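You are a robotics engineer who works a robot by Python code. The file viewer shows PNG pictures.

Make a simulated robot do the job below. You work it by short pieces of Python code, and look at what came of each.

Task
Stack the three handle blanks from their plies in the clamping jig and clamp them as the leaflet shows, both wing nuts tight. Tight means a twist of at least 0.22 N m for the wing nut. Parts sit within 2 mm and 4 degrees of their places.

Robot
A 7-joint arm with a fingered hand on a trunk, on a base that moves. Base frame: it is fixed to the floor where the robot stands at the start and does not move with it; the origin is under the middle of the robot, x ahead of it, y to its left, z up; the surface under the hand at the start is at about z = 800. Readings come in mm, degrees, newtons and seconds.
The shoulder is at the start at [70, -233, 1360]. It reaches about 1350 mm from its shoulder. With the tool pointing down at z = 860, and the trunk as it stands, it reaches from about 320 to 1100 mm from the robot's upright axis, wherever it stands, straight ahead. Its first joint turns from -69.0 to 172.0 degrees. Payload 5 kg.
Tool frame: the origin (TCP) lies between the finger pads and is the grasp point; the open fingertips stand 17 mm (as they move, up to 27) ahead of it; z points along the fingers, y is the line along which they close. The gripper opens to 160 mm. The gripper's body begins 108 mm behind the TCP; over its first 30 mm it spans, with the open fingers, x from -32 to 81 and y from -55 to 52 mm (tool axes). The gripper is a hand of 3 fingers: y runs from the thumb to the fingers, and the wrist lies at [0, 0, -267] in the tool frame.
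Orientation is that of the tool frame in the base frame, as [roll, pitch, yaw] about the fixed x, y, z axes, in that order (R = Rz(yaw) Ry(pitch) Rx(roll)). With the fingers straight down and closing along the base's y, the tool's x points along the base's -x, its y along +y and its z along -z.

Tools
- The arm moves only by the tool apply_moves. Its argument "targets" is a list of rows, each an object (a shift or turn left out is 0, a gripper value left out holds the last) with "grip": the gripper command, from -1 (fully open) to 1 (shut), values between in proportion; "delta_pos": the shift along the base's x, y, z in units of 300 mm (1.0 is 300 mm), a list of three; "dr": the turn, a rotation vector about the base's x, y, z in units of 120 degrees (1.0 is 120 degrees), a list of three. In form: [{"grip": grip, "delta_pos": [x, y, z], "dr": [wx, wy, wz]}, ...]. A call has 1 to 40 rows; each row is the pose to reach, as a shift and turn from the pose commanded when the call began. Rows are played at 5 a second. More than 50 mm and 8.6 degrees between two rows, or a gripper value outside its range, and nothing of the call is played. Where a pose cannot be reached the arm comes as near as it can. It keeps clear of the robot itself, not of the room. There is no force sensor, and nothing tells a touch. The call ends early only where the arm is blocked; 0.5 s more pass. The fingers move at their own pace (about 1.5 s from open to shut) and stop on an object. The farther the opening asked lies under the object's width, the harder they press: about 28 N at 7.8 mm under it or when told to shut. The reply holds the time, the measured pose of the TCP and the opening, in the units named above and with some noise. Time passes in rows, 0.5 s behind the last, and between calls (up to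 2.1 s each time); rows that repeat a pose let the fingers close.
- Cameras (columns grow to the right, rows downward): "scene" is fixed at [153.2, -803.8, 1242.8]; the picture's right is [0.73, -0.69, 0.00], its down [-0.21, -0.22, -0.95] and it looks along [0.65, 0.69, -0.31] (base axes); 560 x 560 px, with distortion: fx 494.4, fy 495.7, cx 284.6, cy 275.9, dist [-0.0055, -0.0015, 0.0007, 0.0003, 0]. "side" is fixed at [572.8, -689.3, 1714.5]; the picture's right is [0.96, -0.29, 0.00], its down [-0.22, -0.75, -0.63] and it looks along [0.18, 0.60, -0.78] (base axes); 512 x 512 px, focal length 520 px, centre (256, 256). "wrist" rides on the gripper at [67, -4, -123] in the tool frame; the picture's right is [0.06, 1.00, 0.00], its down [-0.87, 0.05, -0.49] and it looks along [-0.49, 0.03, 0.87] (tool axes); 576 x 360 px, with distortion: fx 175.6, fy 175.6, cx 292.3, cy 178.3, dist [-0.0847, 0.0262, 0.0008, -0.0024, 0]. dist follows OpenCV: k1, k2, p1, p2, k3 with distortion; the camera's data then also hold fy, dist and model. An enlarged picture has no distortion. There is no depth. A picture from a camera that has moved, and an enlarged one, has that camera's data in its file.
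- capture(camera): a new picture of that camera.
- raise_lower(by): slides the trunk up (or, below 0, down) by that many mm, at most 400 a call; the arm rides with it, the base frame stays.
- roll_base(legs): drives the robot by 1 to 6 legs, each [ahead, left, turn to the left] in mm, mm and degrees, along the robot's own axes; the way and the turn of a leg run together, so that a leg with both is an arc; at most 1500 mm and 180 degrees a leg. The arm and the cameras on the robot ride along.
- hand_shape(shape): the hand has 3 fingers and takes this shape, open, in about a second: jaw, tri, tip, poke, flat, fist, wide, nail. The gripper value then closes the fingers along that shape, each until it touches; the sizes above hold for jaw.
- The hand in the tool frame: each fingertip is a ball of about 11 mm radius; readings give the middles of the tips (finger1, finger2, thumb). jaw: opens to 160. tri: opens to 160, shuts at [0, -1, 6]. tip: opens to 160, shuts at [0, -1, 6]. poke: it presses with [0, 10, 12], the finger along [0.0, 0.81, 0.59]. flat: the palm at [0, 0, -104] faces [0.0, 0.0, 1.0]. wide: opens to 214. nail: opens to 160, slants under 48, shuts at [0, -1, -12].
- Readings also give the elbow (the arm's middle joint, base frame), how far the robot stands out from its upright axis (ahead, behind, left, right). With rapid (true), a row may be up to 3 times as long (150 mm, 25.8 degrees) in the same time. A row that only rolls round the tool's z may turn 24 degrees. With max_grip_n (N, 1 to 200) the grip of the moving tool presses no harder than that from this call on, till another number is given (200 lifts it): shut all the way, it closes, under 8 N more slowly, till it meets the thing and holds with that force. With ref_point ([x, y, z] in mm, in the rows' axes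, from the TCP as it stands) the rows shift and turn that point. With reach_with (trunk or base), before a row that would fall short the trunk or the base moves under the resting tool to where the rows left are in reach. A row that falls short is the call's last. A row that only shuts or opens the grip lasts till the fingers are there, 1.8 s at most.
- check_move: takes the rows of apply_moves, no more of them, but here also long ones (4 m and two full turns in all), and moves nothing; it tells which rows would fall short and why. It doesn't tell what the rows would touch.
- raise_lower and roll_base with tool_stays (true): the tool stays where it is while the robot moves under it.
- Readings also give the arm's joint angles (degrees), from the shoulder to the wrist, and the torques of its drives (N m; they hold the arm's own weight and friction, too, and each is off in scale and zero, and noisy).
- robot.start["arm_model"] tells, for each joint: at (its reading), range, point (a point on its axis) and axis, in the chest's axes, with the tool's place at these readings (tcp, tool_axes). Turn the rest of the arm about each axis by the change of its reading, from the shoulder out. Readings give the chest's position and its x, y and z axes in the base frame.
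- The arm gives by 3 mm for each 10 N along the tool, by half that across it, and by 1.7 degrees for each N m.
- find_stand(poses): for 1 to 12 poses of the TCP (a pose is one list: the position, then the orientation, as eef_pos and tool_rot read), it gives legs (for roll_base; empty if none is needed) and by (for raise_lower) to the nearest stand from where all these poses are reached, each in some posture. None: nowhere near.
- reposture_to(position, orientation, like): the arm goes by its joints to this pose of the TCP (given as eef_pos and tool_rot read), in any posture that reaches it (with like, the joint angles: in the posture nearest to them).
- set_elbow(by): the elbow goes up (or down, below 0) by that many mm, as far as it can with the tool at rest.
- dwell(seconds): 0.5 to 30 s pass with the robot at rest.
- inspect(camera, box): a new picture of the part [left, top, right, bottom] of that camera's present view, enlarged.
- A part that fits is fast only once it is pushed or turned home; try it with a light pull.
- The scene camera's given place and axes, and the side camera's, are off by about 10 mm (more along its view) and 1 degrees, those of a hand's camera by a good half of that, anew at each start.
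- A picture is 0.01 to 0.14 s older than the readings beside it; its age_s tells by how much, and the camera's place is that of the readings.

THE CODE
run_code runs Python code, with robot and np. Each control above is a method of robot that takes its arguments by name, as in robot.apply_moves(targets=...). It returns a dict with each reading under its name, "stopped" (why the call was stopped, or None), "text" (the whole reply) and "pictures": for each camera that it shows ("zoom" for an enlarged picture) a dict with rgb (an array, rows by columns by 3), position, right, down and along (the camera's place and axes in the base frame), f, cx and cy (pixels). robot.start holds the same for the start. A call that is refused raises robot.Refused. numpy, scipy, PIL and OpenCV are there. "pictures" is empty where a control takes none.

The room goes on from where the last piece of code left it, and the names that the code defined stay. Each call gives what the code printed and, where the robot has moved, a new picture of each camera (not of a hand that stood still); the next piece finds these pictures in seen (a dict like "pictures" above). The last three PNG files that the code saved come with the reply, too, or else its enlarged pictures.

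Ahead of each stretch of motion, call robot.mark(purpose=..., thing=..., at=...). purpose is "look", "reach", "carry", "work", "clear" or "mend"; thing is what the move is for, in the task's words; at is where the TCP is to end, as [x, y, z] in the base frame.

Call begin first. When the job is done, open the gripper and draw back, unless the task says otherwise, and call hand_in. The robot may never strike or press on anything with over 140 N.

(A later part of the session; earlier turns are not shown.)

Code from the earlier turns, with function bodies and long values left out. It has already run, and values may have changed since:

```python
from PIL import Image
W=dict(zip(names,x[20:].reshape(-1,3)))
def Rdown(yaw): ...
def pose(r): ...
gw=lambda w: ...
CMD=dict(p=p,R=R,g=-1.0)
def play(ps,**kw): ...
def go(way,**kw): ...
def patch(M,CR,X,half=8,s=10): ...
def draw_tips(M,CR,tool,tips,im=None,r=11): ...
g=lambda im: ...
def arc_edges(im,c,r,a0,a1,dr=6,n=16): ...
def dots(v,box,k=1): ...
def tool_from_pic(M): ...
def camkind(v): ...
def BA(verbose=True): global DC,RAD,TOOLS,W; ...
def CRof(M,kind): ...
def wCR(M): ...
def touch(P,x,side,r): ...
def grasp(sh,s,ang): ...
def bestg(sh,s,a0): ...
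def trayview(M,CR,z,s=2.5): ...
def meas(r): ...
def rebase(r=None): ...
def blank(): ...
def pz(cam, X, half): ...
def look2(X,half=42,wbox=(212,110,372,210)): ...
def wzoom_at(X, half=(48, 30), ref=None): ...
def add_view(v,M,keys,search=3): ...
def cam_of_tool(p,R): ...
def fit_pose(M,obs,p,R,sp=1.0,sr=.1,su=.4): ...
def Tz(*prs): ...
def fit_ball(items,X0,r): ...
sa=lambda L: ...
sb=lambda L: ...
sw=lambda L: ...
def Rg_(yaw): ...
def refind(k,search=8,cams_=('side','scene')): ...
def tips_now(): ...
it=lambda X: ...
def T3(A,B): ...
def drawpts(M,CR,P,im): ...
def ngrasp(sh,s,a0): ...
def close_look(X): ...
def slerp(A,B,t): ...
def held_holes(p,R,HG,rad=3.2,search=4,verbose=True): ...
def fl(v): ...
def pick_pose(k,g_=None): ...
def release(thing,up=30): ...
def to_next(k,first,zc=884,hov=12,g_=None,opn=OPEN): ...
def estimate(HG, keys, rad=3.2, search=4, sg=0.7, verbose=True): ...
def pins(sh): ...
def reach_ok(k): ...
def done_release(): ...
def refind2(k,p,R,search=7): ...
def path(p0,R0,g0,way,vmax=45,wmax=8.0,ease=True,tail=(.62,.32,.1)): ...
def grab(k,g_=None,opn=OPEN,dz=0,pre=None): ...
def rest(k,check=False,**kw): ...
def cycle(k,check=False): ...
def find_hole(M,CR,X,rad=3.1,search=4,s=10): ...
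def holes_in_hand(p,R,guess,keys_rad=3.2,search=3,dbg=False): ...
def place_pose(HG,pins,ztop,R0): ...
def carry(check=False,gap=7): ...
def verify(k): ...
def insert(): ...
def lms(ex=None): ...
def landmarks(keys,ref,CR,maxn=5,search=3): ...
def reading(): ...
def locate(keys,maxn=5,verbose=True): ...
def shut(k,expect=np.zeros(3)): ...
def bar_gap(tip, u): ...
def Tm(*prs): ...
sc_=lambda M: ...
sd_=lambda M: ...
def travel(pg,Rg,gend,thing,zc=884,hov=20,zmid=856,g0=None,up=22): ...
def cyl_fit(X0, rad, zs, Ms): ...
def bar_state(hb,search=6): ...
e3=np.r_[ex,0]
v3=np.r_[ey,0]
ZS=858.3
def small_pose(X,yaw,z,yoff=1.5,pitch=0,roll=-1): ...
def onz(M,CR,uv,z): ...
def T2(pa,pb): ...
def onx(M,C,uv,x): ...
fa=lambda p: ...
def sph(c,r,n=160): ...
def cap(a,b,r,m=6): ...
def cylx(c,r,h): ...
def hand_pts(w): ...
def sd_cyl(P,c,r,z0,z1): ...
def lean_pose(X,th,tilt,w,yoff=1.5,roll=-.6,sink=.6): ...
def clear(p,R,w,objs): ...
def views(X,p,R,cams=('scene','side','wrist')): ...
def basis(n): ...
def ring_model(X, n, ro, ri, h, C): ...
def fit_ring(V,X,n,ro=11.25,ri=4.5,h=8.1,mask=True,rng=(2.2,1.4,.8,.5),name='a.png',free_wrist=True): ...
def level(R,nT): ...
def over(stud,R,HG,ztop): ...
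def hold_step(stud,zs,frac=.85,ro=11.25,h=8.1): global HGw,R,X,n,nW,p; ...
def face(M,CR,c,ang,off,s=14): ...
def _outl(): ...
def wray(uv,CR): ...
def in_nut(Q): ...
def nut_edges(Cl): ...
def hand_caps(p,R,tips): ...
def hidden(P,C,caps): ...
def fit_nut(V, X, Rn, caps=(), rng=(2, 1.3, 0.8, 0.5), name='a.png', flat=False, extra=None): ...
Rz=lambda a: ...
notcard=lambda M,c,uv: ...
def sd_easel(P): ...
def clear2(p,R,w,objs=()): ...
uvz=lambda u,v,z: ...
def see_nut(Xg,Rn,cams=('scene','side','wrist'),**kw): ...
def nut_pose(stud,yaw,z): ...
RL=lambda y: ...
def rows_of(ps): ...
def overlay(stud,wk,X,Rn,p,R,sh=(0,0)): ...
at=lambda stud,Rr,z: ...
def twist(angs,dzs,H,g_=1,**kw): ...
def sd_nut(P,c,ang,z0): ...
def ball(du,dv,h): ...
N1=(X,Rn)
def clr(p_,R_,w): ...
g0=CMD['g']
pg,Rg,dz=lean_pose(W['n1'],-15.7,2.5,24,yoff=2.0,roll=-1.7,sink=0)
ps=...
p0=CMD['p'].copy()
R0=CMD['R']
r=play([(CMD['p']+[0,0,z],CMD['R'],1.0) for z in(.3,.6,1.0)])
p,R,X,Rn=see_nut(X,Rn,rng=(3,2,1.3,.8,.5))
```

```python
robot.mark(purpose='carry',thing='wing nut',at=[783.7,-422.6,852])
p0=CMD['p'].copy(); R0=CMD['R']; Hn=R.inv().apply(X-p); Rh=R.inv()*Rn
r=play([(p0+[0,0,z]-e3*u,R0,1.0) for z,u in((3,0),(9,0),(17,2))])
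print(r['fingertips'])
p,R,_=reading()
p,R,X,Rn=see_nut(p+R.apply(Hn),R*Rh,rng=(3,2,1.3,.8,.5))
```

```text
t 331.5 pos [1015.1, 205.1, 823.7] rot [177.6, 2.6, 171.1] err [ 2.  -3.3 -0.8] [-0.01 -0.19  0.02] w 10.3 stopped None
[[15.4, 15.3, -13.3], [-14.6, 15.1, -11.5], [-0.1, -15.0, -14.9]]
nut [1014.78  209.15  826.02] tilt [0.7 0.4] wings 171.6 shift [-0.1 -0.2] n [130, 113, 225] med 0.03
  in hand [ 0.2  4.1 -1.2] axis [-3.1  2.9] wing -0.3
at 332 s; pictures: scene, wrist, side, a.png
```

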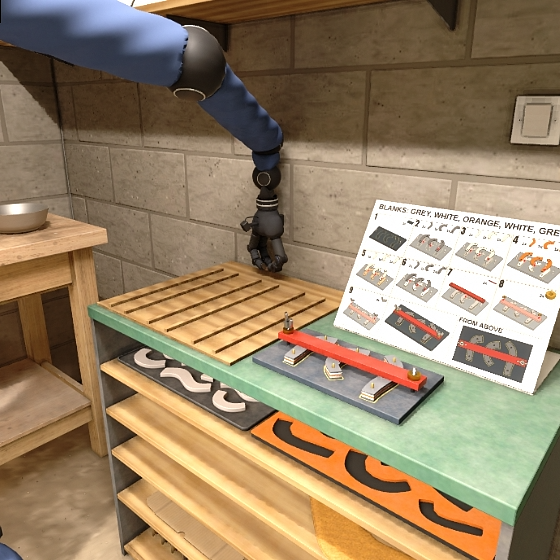

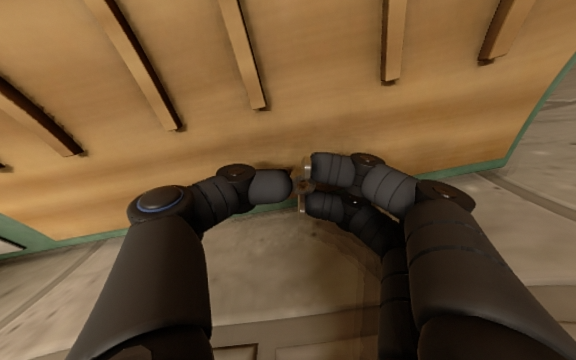

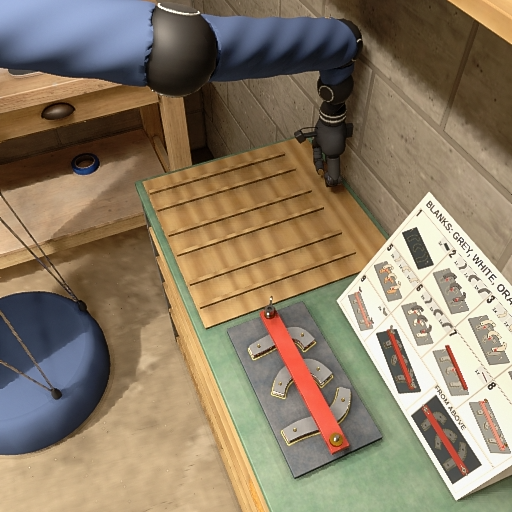

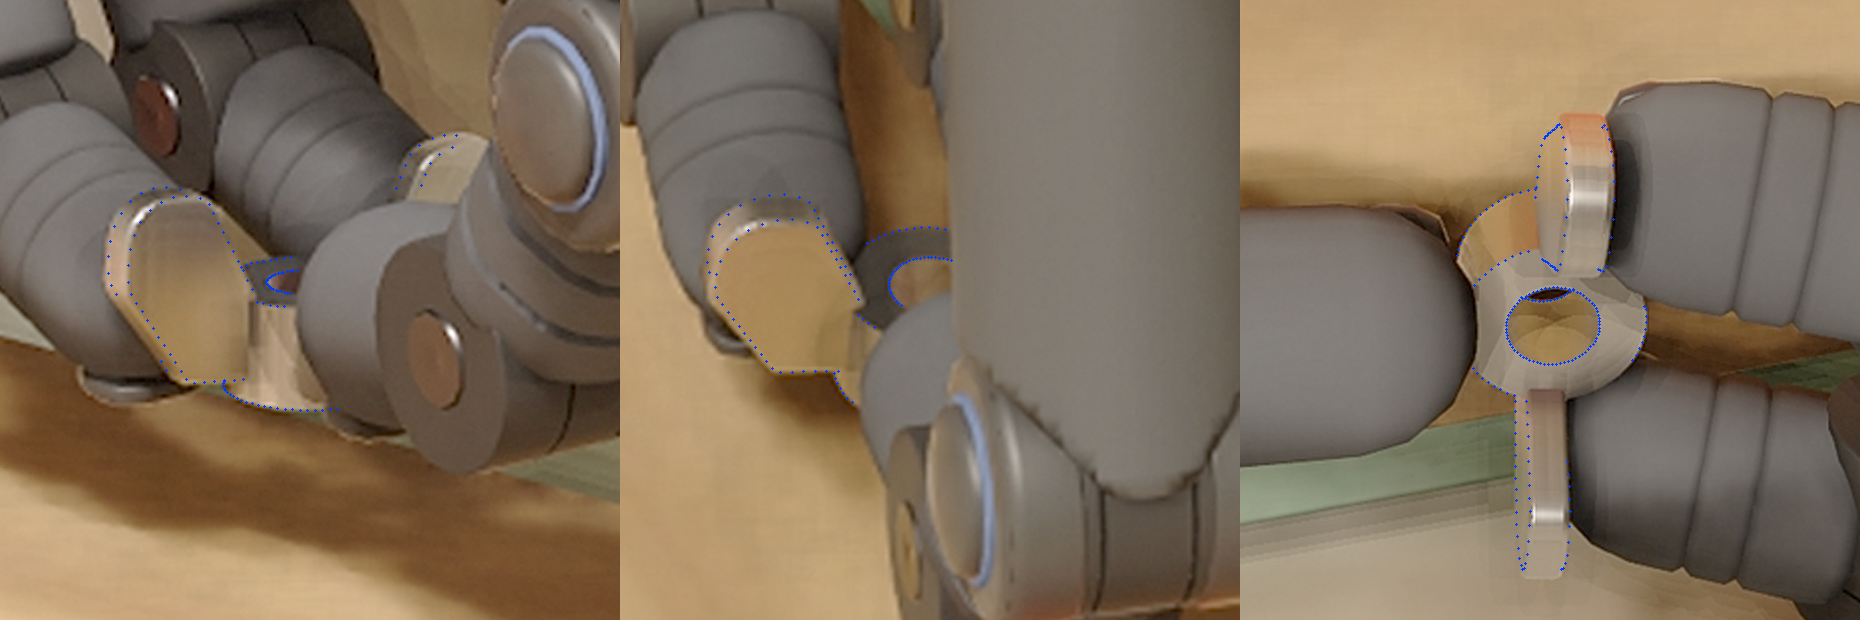

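```python
CMD.update(p=p,R=R); Hn=R.inv().apply(X-p); Rh=R.inv()*Rn; nN=Rh.apply([0,0,1.])
ph,Rp=nut_pose('sR',325,ZS+6)
ps=go([(uvz(1005,82,852),RL(174),1),(uvz(905,0,890),RL(198),1),(uvz(795,-230,908),RL(256),1),(ph+[0,26,24],RL(314),1),(ph,Rp,1)],vmax=38,wmax=8.3)
t=robot.check_move(targets=rows_of(ps))['text']; cl={k:min(clear2(p_,R_,8)[k] for p_,R_,_ in ps) for k in('wall','easel')}
print(len(ps),cl,t[:60],min(sd_cyl(p_+R_.apply(np.vstack(list(hand_pts(8).values()))),W['sL'],24,840,877).min() for p_,R_,_ in ps)); assert t.startswith('every') and min(cl.values())>8
r=play(ps); print(r['fingertips'],r['joint angles'],r['joints allow a turn about the tool\'s z of'])
p,R,_=reading()
p,R,X,Rn=see_nut(p+R.apply(Hn),R*Rh,rng=(3,2,1.3,.8,.5),name='b.png'); print('vs stud',(X-W['sR']).round(2))
overlay('sR','wR',X,Rn,p,R)
```

```text
23 {'wall': 24.5, 'easel': 82.5} every row is in reach
fingertips at the last pose, as now be 38.35849302746828
t 337.1 pos [782.4, -419.8, 860.6] rot [177.4, 3.0, -35.3] err [-3.3 -0.7 -2.3] [ 0.16 -0.29 -0.24] w 7.4 stopped None
[[14.5, 13.7, -12.0], [-14.6, 15.7, -10.7], [0.1, -14.1, -13.5]] [88.5, 58.5, -124.9, 62.9, -60.5, 14.7, -136.0] [320.0, -40.0]
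nut [ 780.89 -423.67  860.98] tilt [1.  2.2] wings -34.7 shift [-0.   0.6] n [31, 0, 226] med 0.03
  in hand [ 1.2  4.3 -0.3] axis [-3.4  0.2] wing -0.4
vs stud [-2.81 -1.07  2.73]
at 337 s; pictures: scene, wrist, side, b.png, a.png
```

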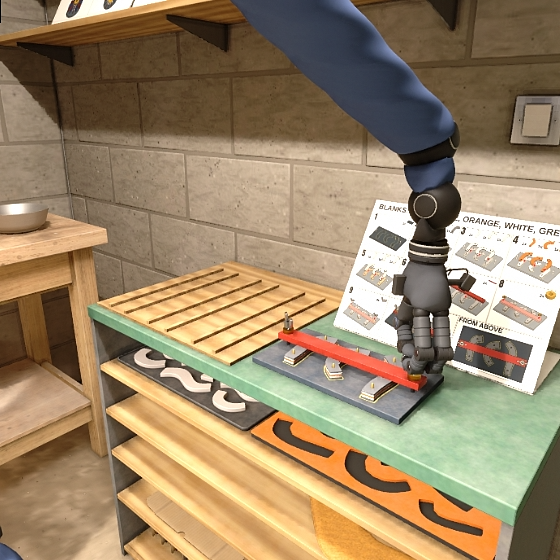

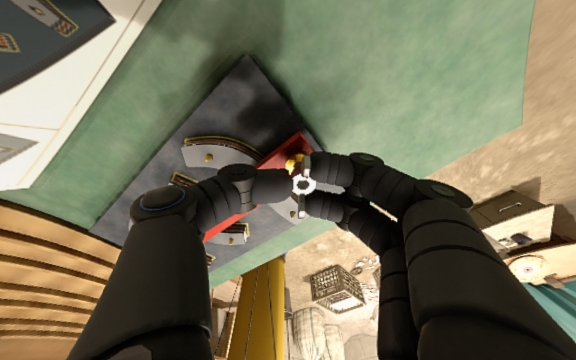

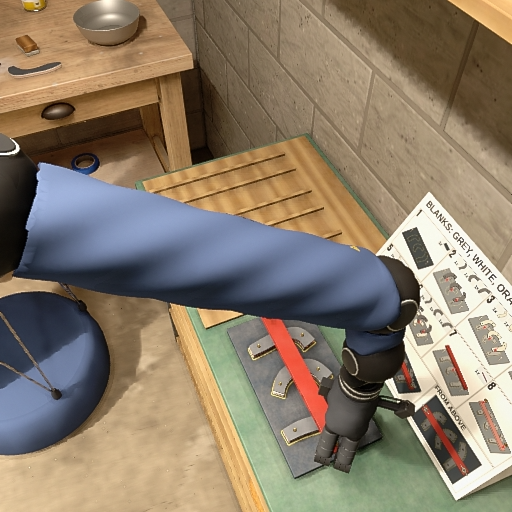

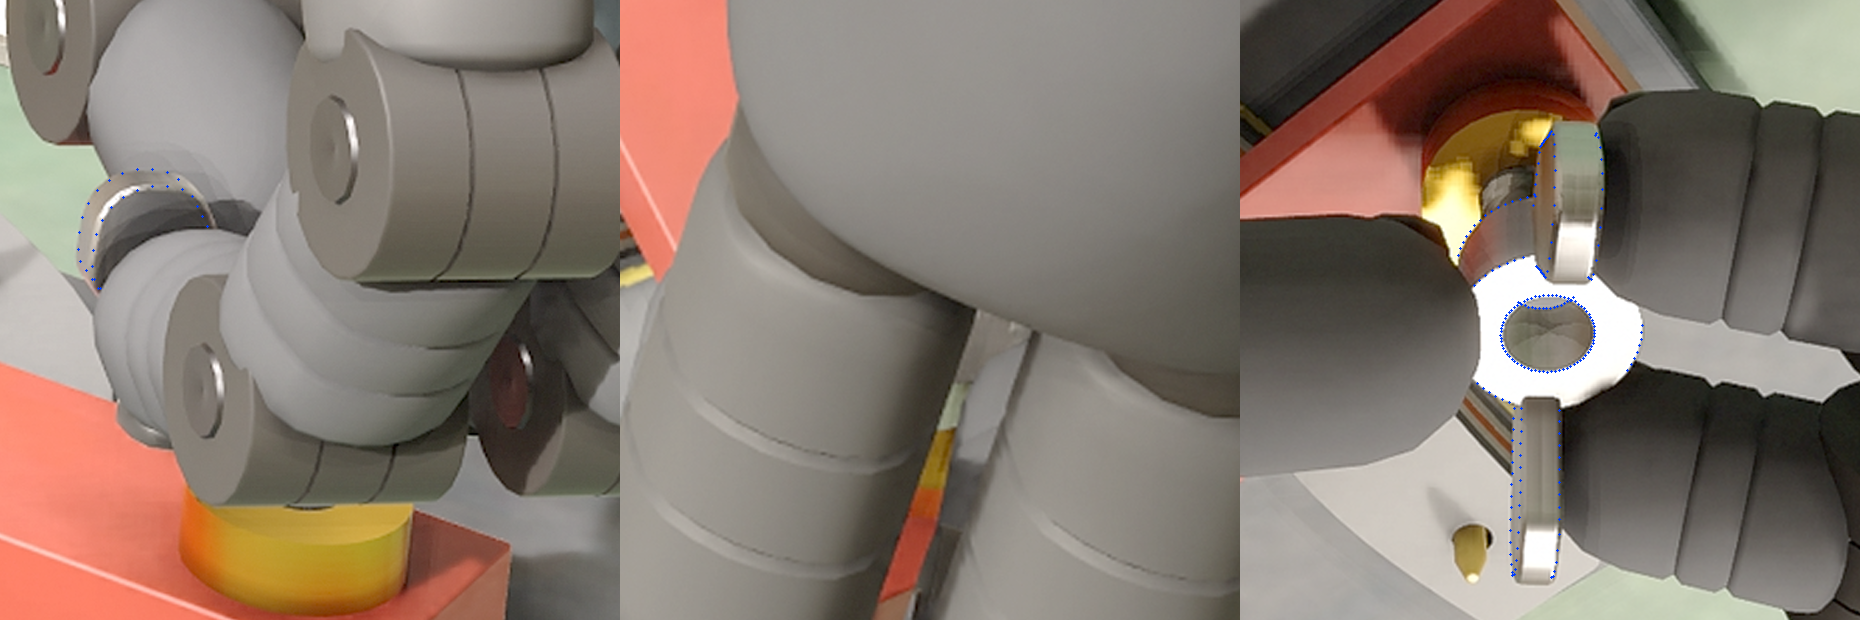

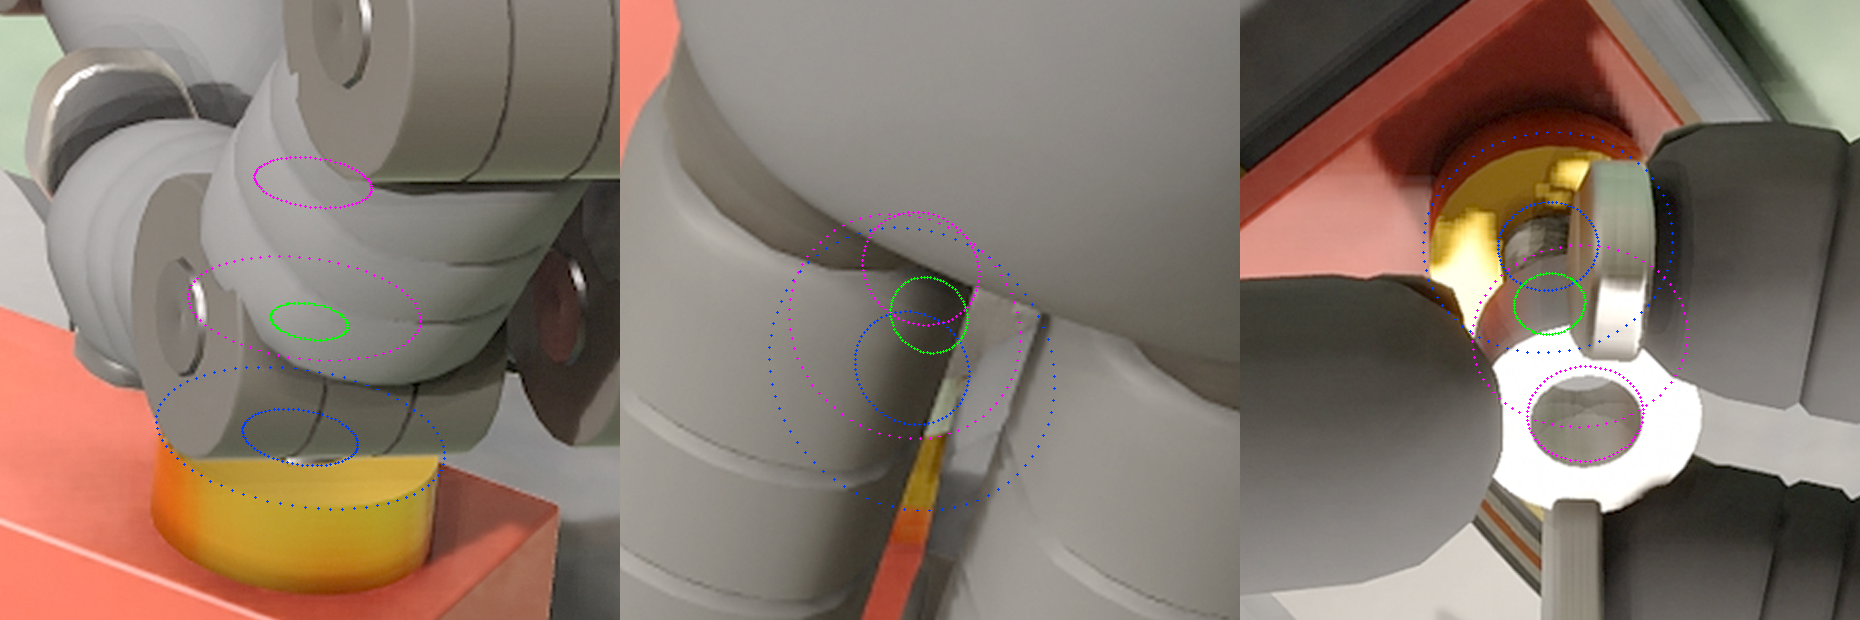

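```python
CMD.update(p=p,R=R); Xc=X+[.37,-.26,0]; Hn=R.inv().apply(Xc-p); Rh=R.inv()*Rn; nN=Rh.apply([0,0,1.])
Rm=slerp(R,level(R,nN),.7)
r=play([(at('sR',Rm,z),Rm,1) for z in(ZS+2.2,ZS+1.2)]); print(r['fingertips'],r['joint torques'])
p,R,_=reading()
p,R,X,Rn=see_nut(p+R.apply(Hn),R*Rh,rng=(2,1.3,.8,.5),name=None); print('vs stud',(X-W['sR']).round(2))
overlay('sR','wR',X,Rn,p,R)
```

```text
t 337.8 pos [785.3, -416.9, 858.5] rot [179.1, 3.7, -35.2] err [ 0.5  1.2 -0.7] [ 0.29  0.28 -0.  ] w 7.4 stopped None
[[14.5, 13.7, -12.0], [-14.6, 15.7, -10.7], [0.1, -14.1, -13.5]] [41.55, 1.85, 14.47, -5.84, -0.57, -0.43, 0.01]
nut [ 783.31 -421.13  858.98] tilt [0.6 0.6] wings -34.6 shift [-0.3  0. ] n [31, 8, 227] med 0.02
  in hand [ 1.1  4.6 -1.1] axis [-3.5  0.1] wing -0.5
vs stud [-0.39  1.47  0.73]
at 338 s; pictures: scene, wrist, side, a.png
```

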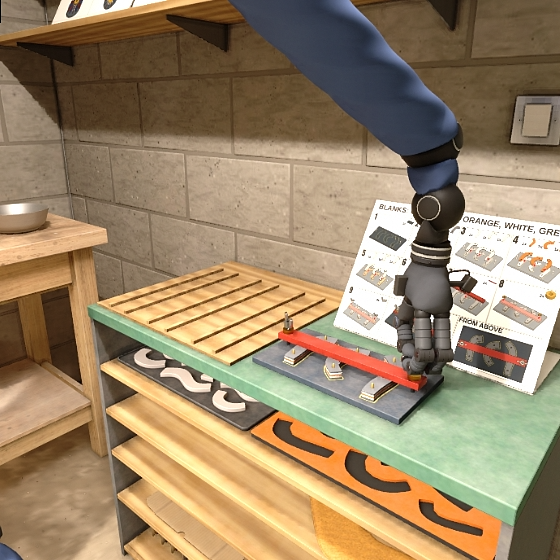

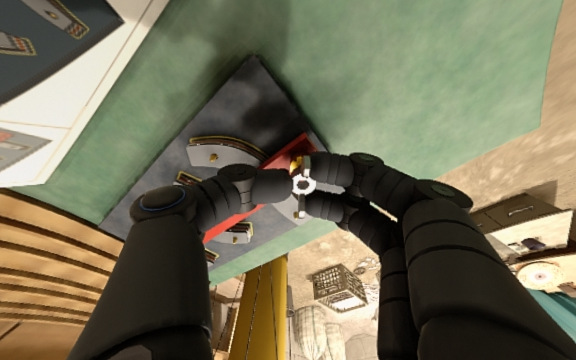

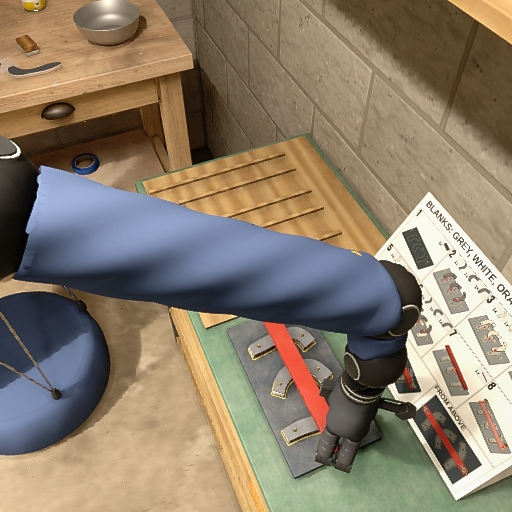

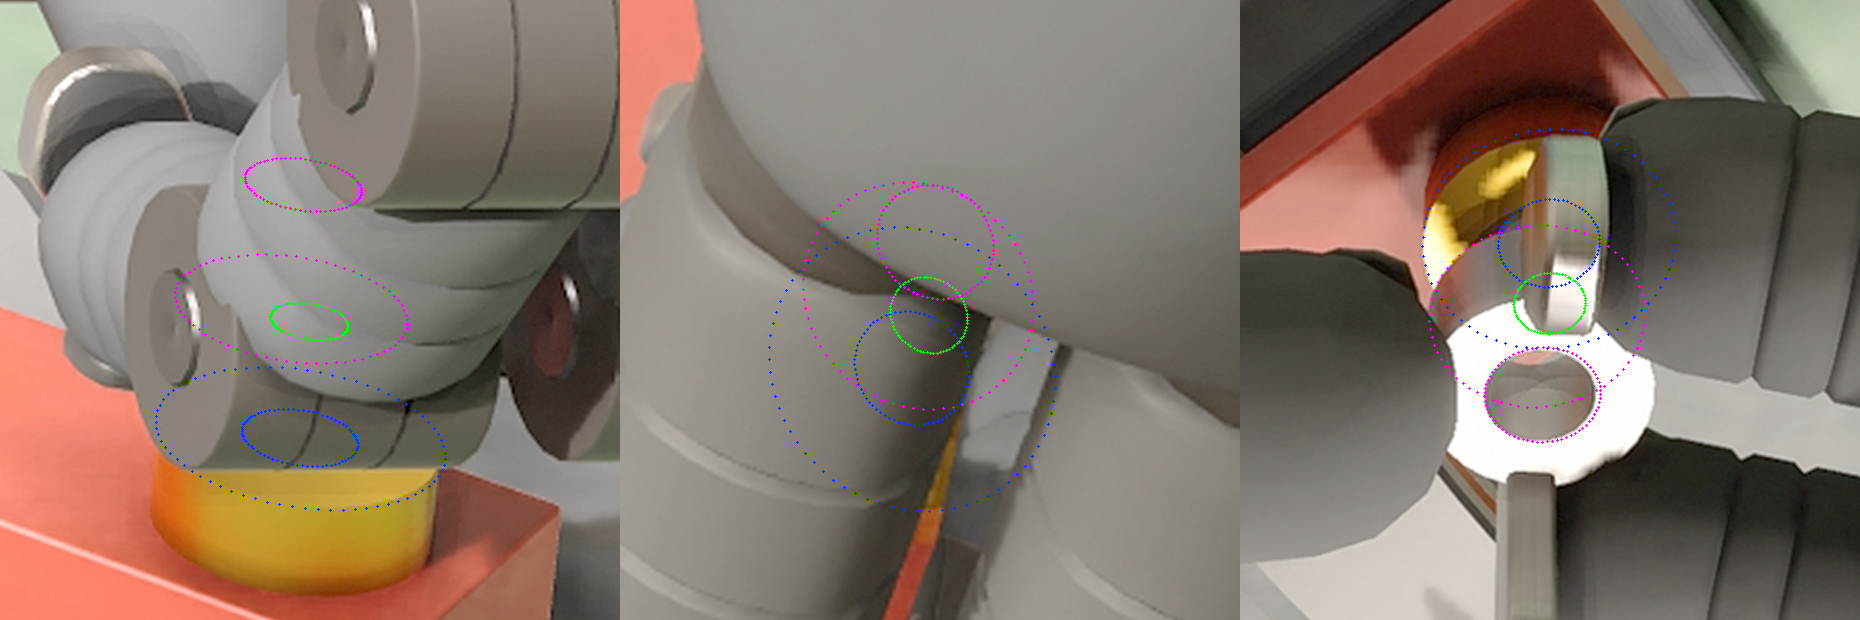

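```python
p0=CMD['p'].copy(); R0=CMD['R']; dz=ZS-6.0-X[2]
robot.mark(purpose='work',thing='wing nut',at=fl(p0+[0,-1,dz]))
r=play([(p0+[.1,-.9,dz*t],R0,1) for t in(.1,.4,.75,1)]); print(r['fingertips'],r['joint torques'])
p,R,_=reading()
p,R,X,Rn=see_nut(p+R.apply(Hn),R*Rh,rng=(2,1.3,.8,.5)); print('vs stud',(X-W['sR']).round(2))
```

```text
t 338.9 pos [786.2, -417.5, 852.1] rot [179.0, 3.6, -35.2] err [ 1.3  1.5 -0.4] [0.15 0.26 0.01] w 7.5 stopped None
[[14.5, 13.7, -12.0], [-14.6, 15.7, -10.7], [-0.2, -13.9, -14.1]] [40.55, 1.01, 16.02, -5.14, -0.4, -0.29, 0.15]
nut [ 782.98 -422.24  852.04] tilt [ 1.9 -0.8] wings -34.2 shift [-0.3  0.1] n [30, 9, 217] med 0.04
  in hand [0.1 4.8 0.1] axis [-1.6  0.6] wing -0.9
vs stud [-0.72  0.36 -6.21]
at 339 s; pictures: scene, wrist, side, a.png
```

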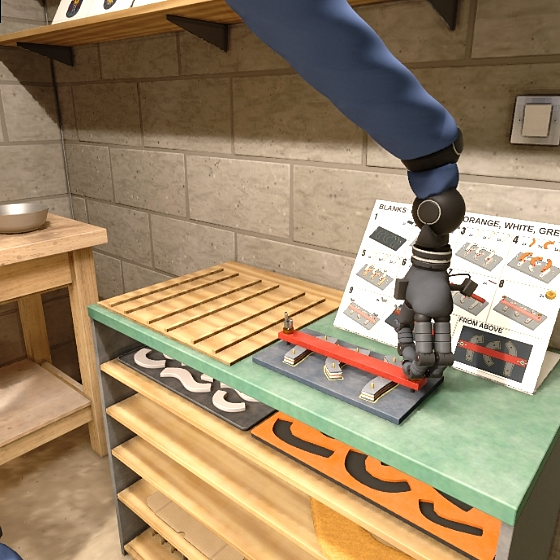

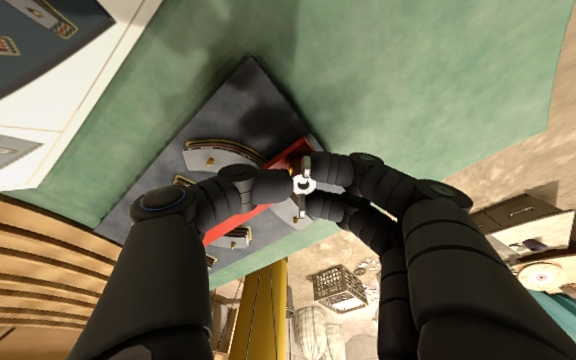

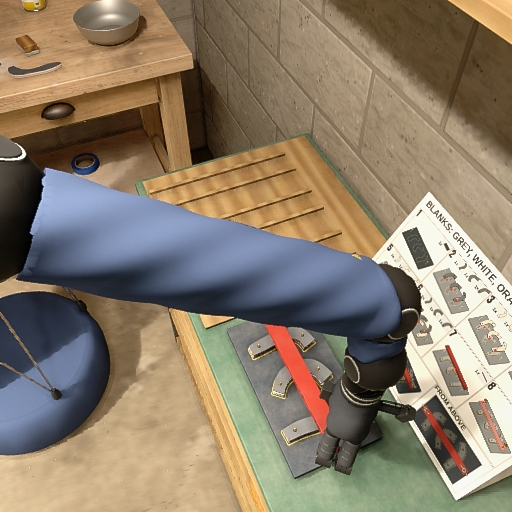

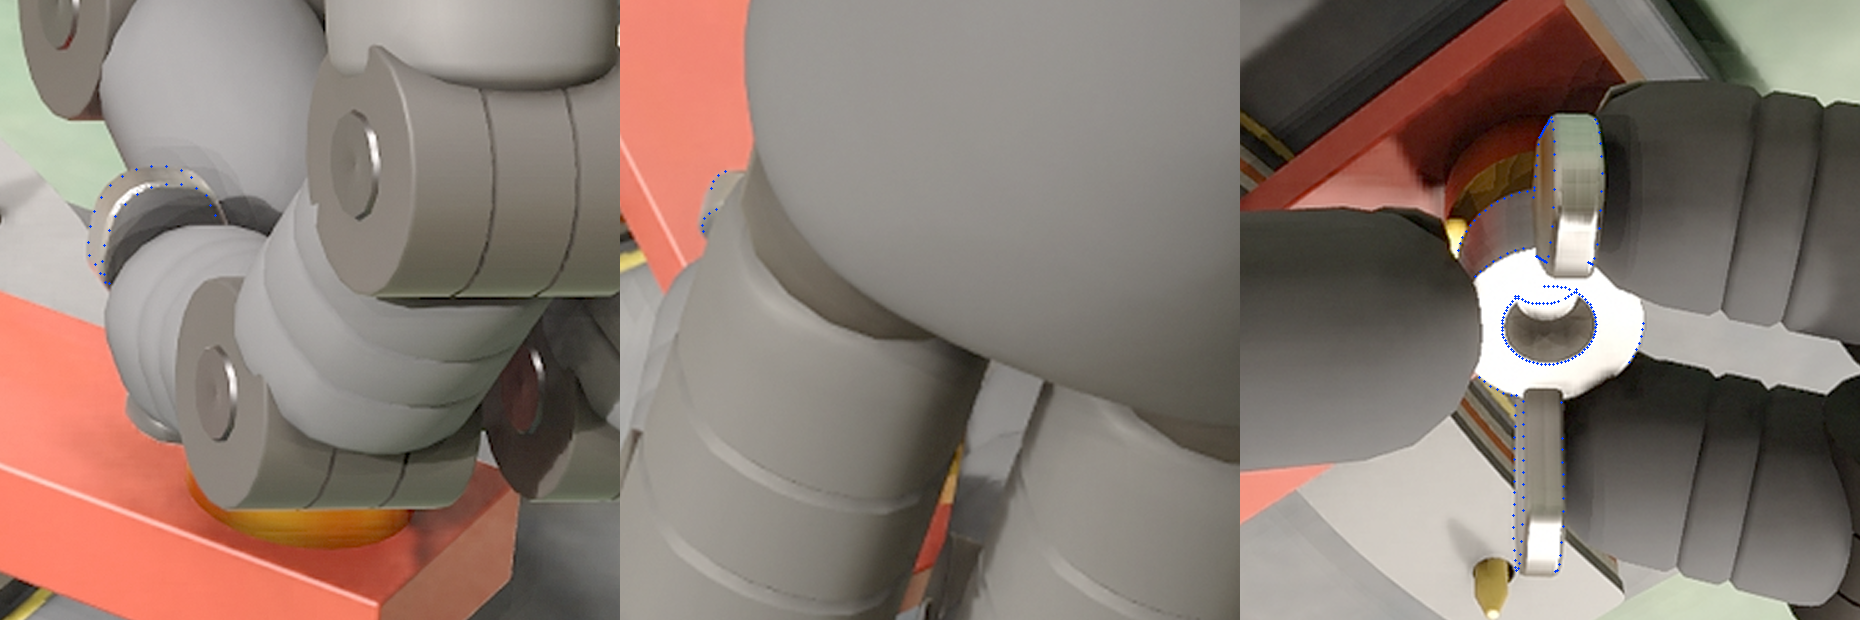

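```python
Hc=np.array([.6,3.9,-1.])
angs=np.r_[3,np.arange(11.4,125,8.4)]
r=twist(angs,-angs/360*1.25-np.minimum(1.6,.6+angs/10),Hc)
p,R,X,Rn=see_nut(np.r_[W['sR'][:2],853.],Rz(-34.5-angs[-1]),rng=(3,2,1.3,.8,.5)); print('turned',angs[-1],'vs stud',(X-W['sR']).round(2))
```

```text
t 342.4 pos [787.5, -425.7, 853.1] rot [179.2, 3.5, -155.5] err [2.1 0.1 2.6] [-0.07 -0.25  0.29] w 7.2 stopped None
[[14.5, 13.7, -12.0], [-14.3, 16.0, -11.2], [-0.2, -13.9, -14.1]] [72.6, 64.6, -96.8, 63.3, -63.5, 5.0, -23.7] [40.94, 13.32, 20.02, -2.98, 1.51, -0.67, -0.04]
nut [ 783.76 -422.57  852.28] tilt [0.2 0.4] wings -151.1 shift [1.3 1.2] n [179, 113, 220] med 0.04
  in hand [1.8 3.6 0.2] axis [-3.8  1.1] wing -4.4
turned 120.60000000000001 vs stud [ 0.06  0.03 -5.98]
at 342 s; pictures: scene, wrist, side, a.png
```

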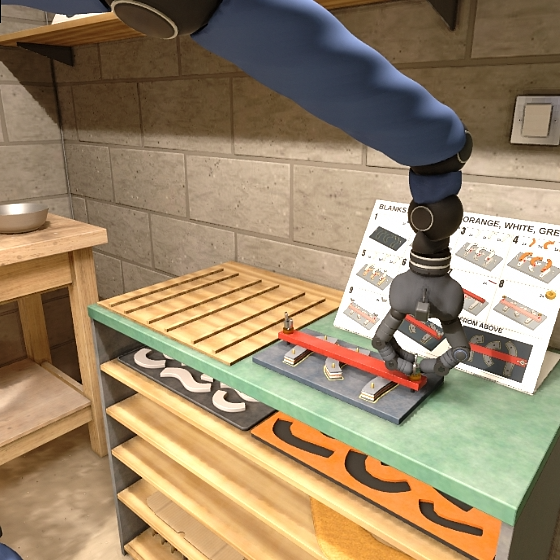

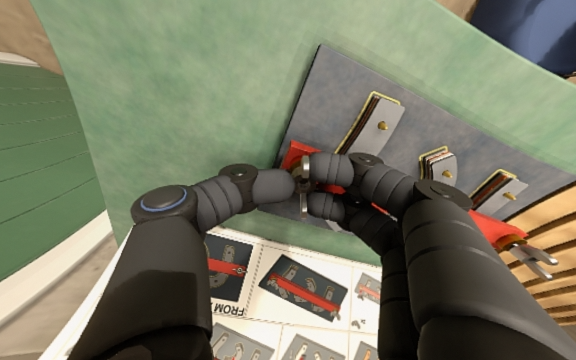

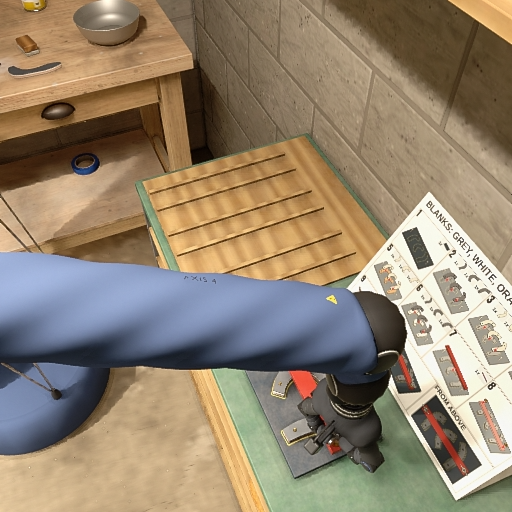

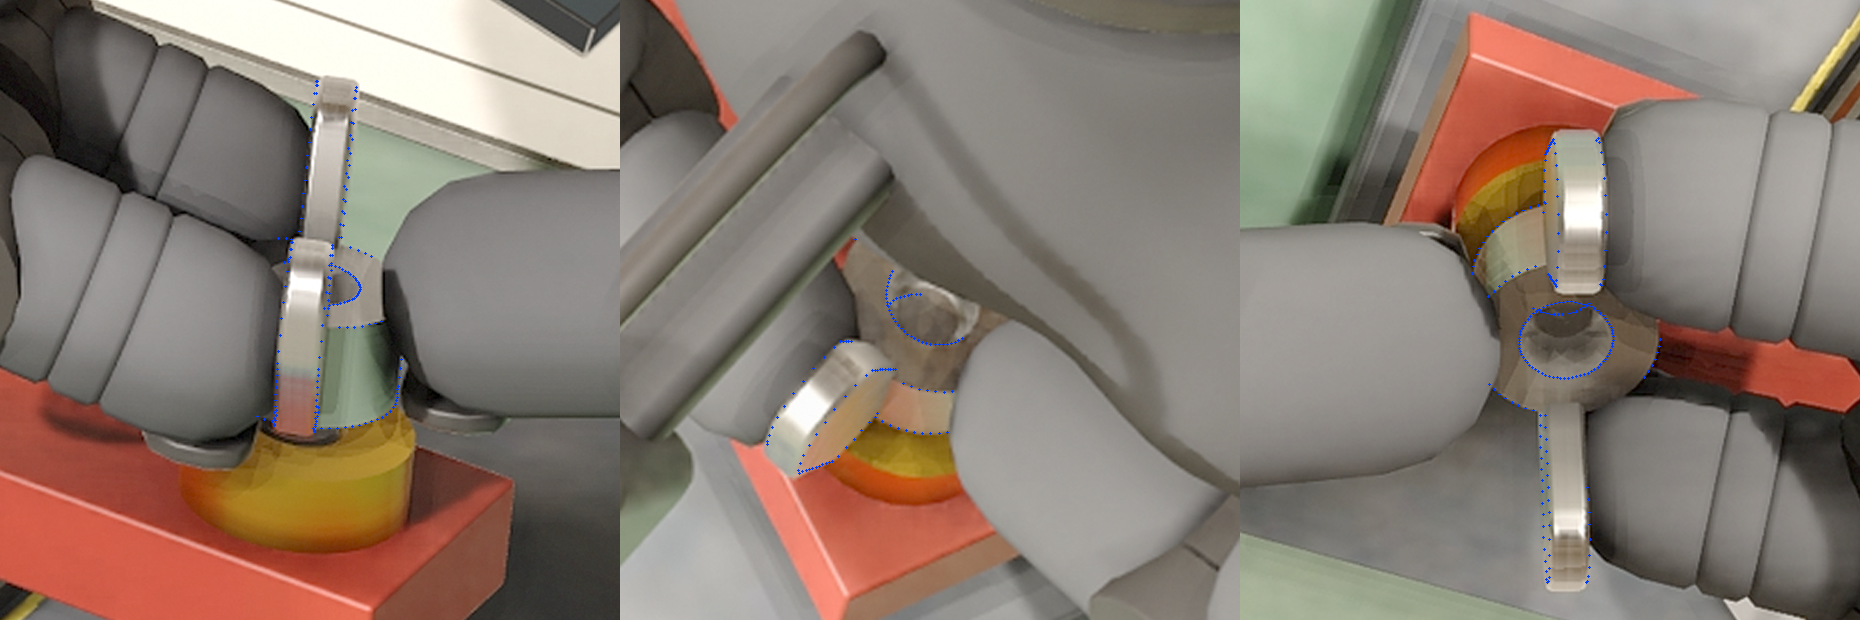

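```python
print(r['elbow']); z_a=X[2]
CMD['p']=CMD['p']+[1.0,0,0]   # shifts the rows 1 mm toward -x, easing the side load
p_keep=CMD['p'].copy(); CMD['p']=CMD['p']-[1.0,0,0]
def twist2(angs,dzs,H,sh=(0,0,0),g_=1,**kw):
    p0,R0=CMD['p'].copy(),CMD['R']; c=p0+R0.apply(H)+sh; ps=[]
    for a_,z_ in zip(angs,dzs):
        Rr=Rz(-a_)*R0; ps.append((c-Rr.apply(H)+[0,0,z_],Rr,g_))
    r=play(ps,**kw); print(r['fingertips'],r['joint angles'],r['joint torques'],r['elbow']); return r
angs=np.r_[np.arange(8.4,155,8.4),157,160]
r=twist2(angs,-angs/360*1.25+.6,Hc,sh=(-1.0,0,0))
p,R,X,Rn=see_nut(X-[0,0,.5],Rz(-angs[-1])*Rn,rng=(3,2,1.3,.8,.5),name='b.png'); print('sank',X[2]-z_a,'vs stud',(X-W['sR']).round(2))
r=play([(CMD['p']+[0,0,z],CMD['R'],1) for z in(2.2,4.2)]); print(r['joint torques'])
p,R,X2,Rn2=see_nut(X,Rn,rng=(3,2,1.3,.8,.5)); print('rose',(X2-X).round(2))
```

```text
[377.0, -377.8, 1389.5]
t 346.8 pos [780.7, -418.7, 851.6] rot [179.0, 3.5, 44.5] err [1.6 1.5 1. ] [-0.16  0.12  0.31] w 7.5 stopped None
[[14.5, 13.7, -12.0], [-14.3, 16.0, -11.2], [-0.2, -13.9, -14.1]] [61.5, 62.0, -75.2, 61.6, -75.7, -9.9, 133.4] [35.32, 20.63, 17.34, -0.07, -1.45, -0.3, 0.01] [376.4, -367.0, 1335.5]
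nut [ 783.68 -422.42  851.91] tilt [-0.2 -0.6] wings 49.7 shift [0.1 0.3] n [170, 225, 211] med 0.05
  in hand [0.7 4.3 0.1] axis [-4.1  1.4] wing -5.1
sank -0.36535180278247026 vs stud [-0.02  0.18 -6.34]
t 347.5 pos [782.0, -418.1, 855.6] rot [179.1, 3.5, 44.5] err [2.9 2.1 0.8] [-0.09  0.19  0.3 ] w 6.3 stopped None
[36.68, 22.11, 19.08, 2.2, -1.31, -0.52, 0.16]
nut [ 783.65 -422.47  851.9 ] tilt [-0.2 -0.4] wings 49.5 shift [ 0.6 -0.9] n [183, 230, 190] med 0.05
  in hand [-0.8  3.8  3.7] axis [-3.8  1. ] wing -4.8
rose [-0.03 -0.05 -0.01]
at 348 s; pictures: scene, wrist, side, b.png, a.png
```

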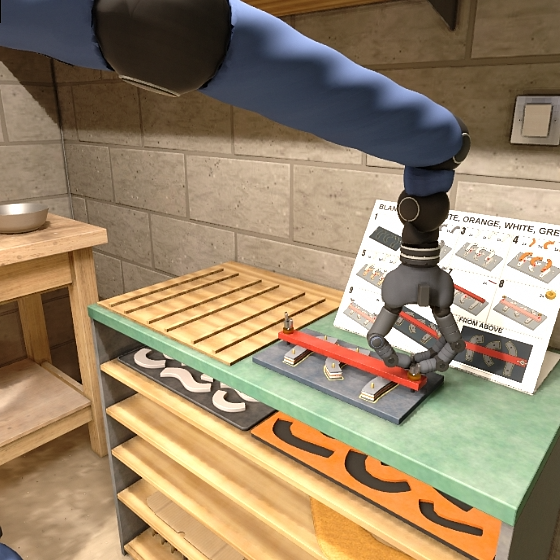

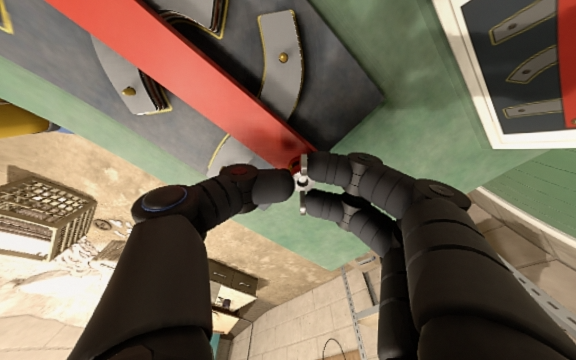

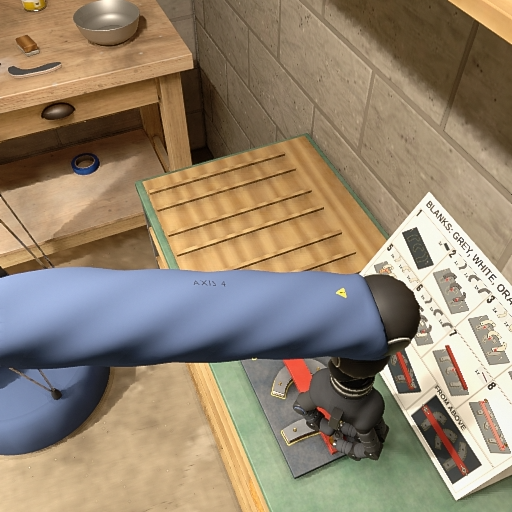

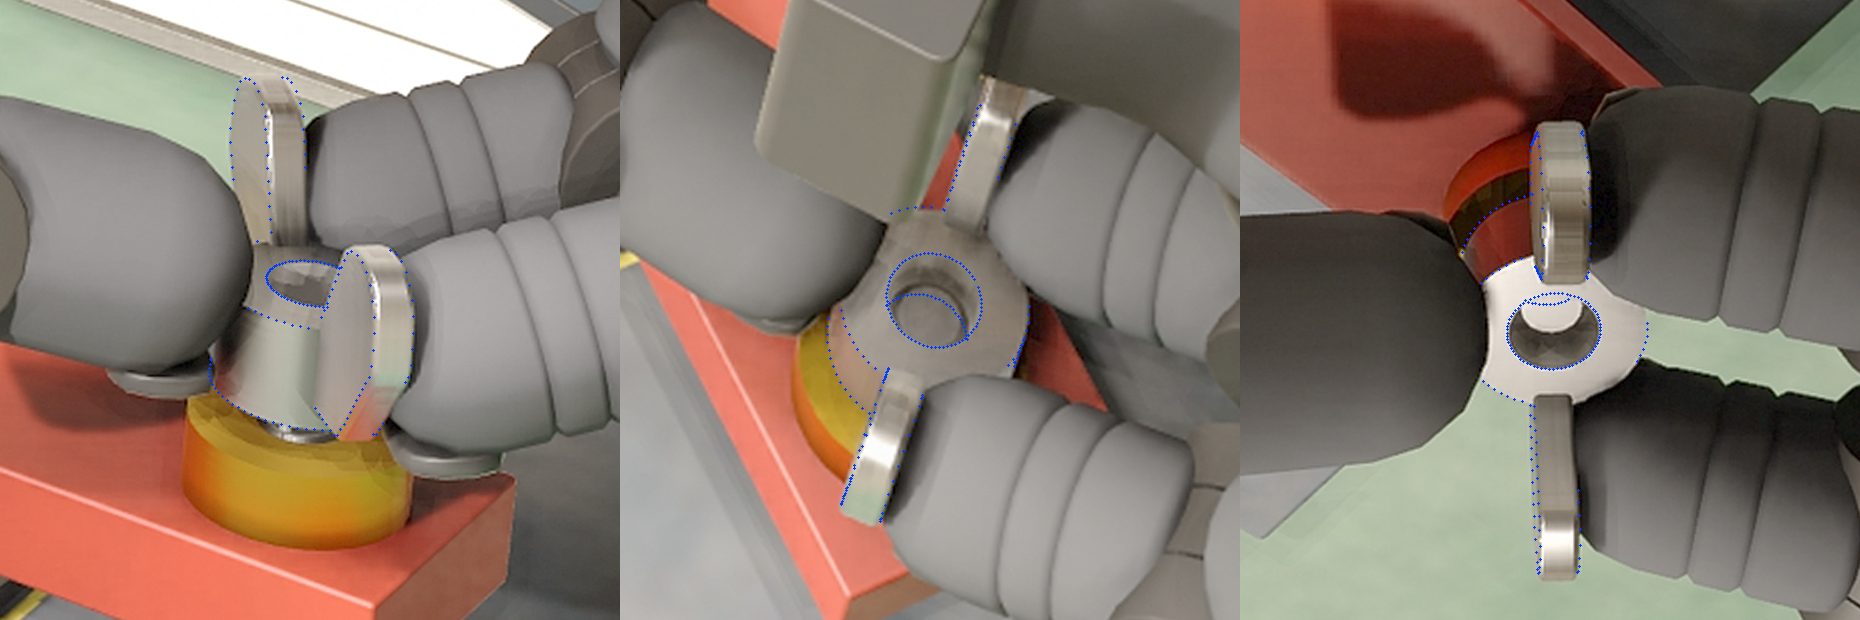

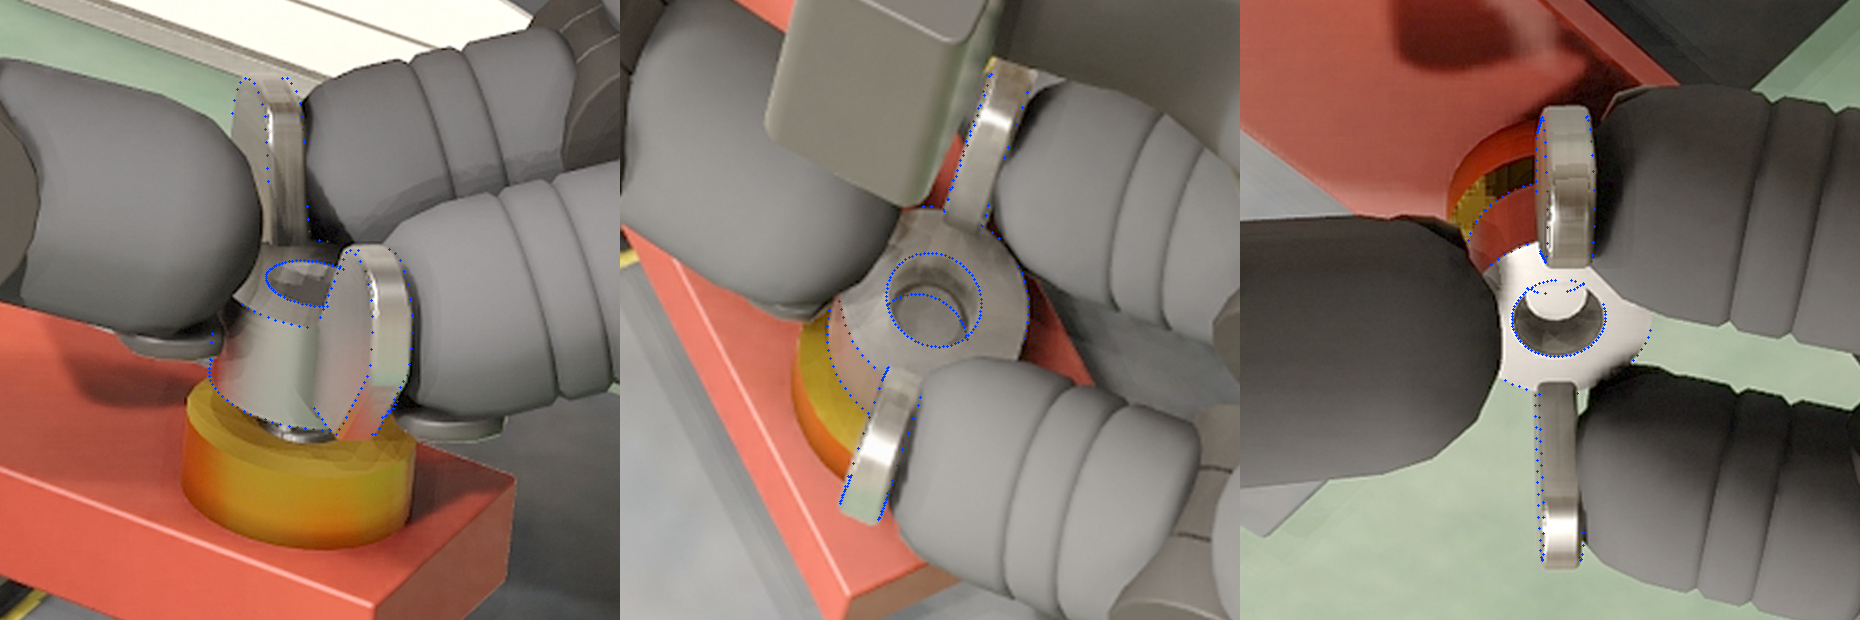

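```python
NR=(X2,Rn2)
p0,R0=CMD['p'].copy(),CMD['R']; Rs=Rdown(44.5); ty=Rs.apply([0,1.,0]); print(ty)
robot.mark(purpose='clear',thing='wing nut',at=fl(p0))
play([(p0,R0,gw(24))])
pe=np.r_[W['sR'][:2],905.]+ty*28
robot.mark(purpose='reach',thing='wing nut',at=fl(pe-[0,0,25]))
ps=[(p0+[0,0,14],slerp(R0,Rs,.3),gw(30)),(p0*.8+pe*.2+[0,0,22],slerp(R0,Rs,.7),gw(44)),(p0*.4+pe*.6+[0,0,15],Rs,gw(62)),(pe,Rs,gw(80))]
r=play(ps); print(r['fingertips'],r['joint angles'])
p,R,_=reading()
hA=pz('scene',p+[0,0,10],60); hB=pz('side',p,60); 
Image.fromarray(g(np.hstack([hA['rgb'][24:536],hB['rgb']]))).resize((1608,768),Image.BICUBIC).save('a.png')
```

```text
[ 7.00909264e-01 -7.13250449e-01  1.22464680e-16]
t 348.9 pos [780.9, -418.6, 856.8] rot [179.0, 3.6, 44.5] err [1.8 1.6 2. ] [-0.23  0.19  0.31] w 22.4 stopped None
t 350.2 pos [805.9, -440.3, 905.8] rot [-179.7, 0.2, 44.6] err [2.6 2.3 0.8] [0.07 0.35 0.1 ] w 103.7 stopped None
[[15.0, 46.8, 5.7], [-15.0, 47.1, 4.0], [-0.4, -51.1, 4.8]] [65.4, 61.6, -73.2, 56.3, -79.3, -6.9, 128.4]
at 350 s; pictures: scene, wrist, side, a.png
```

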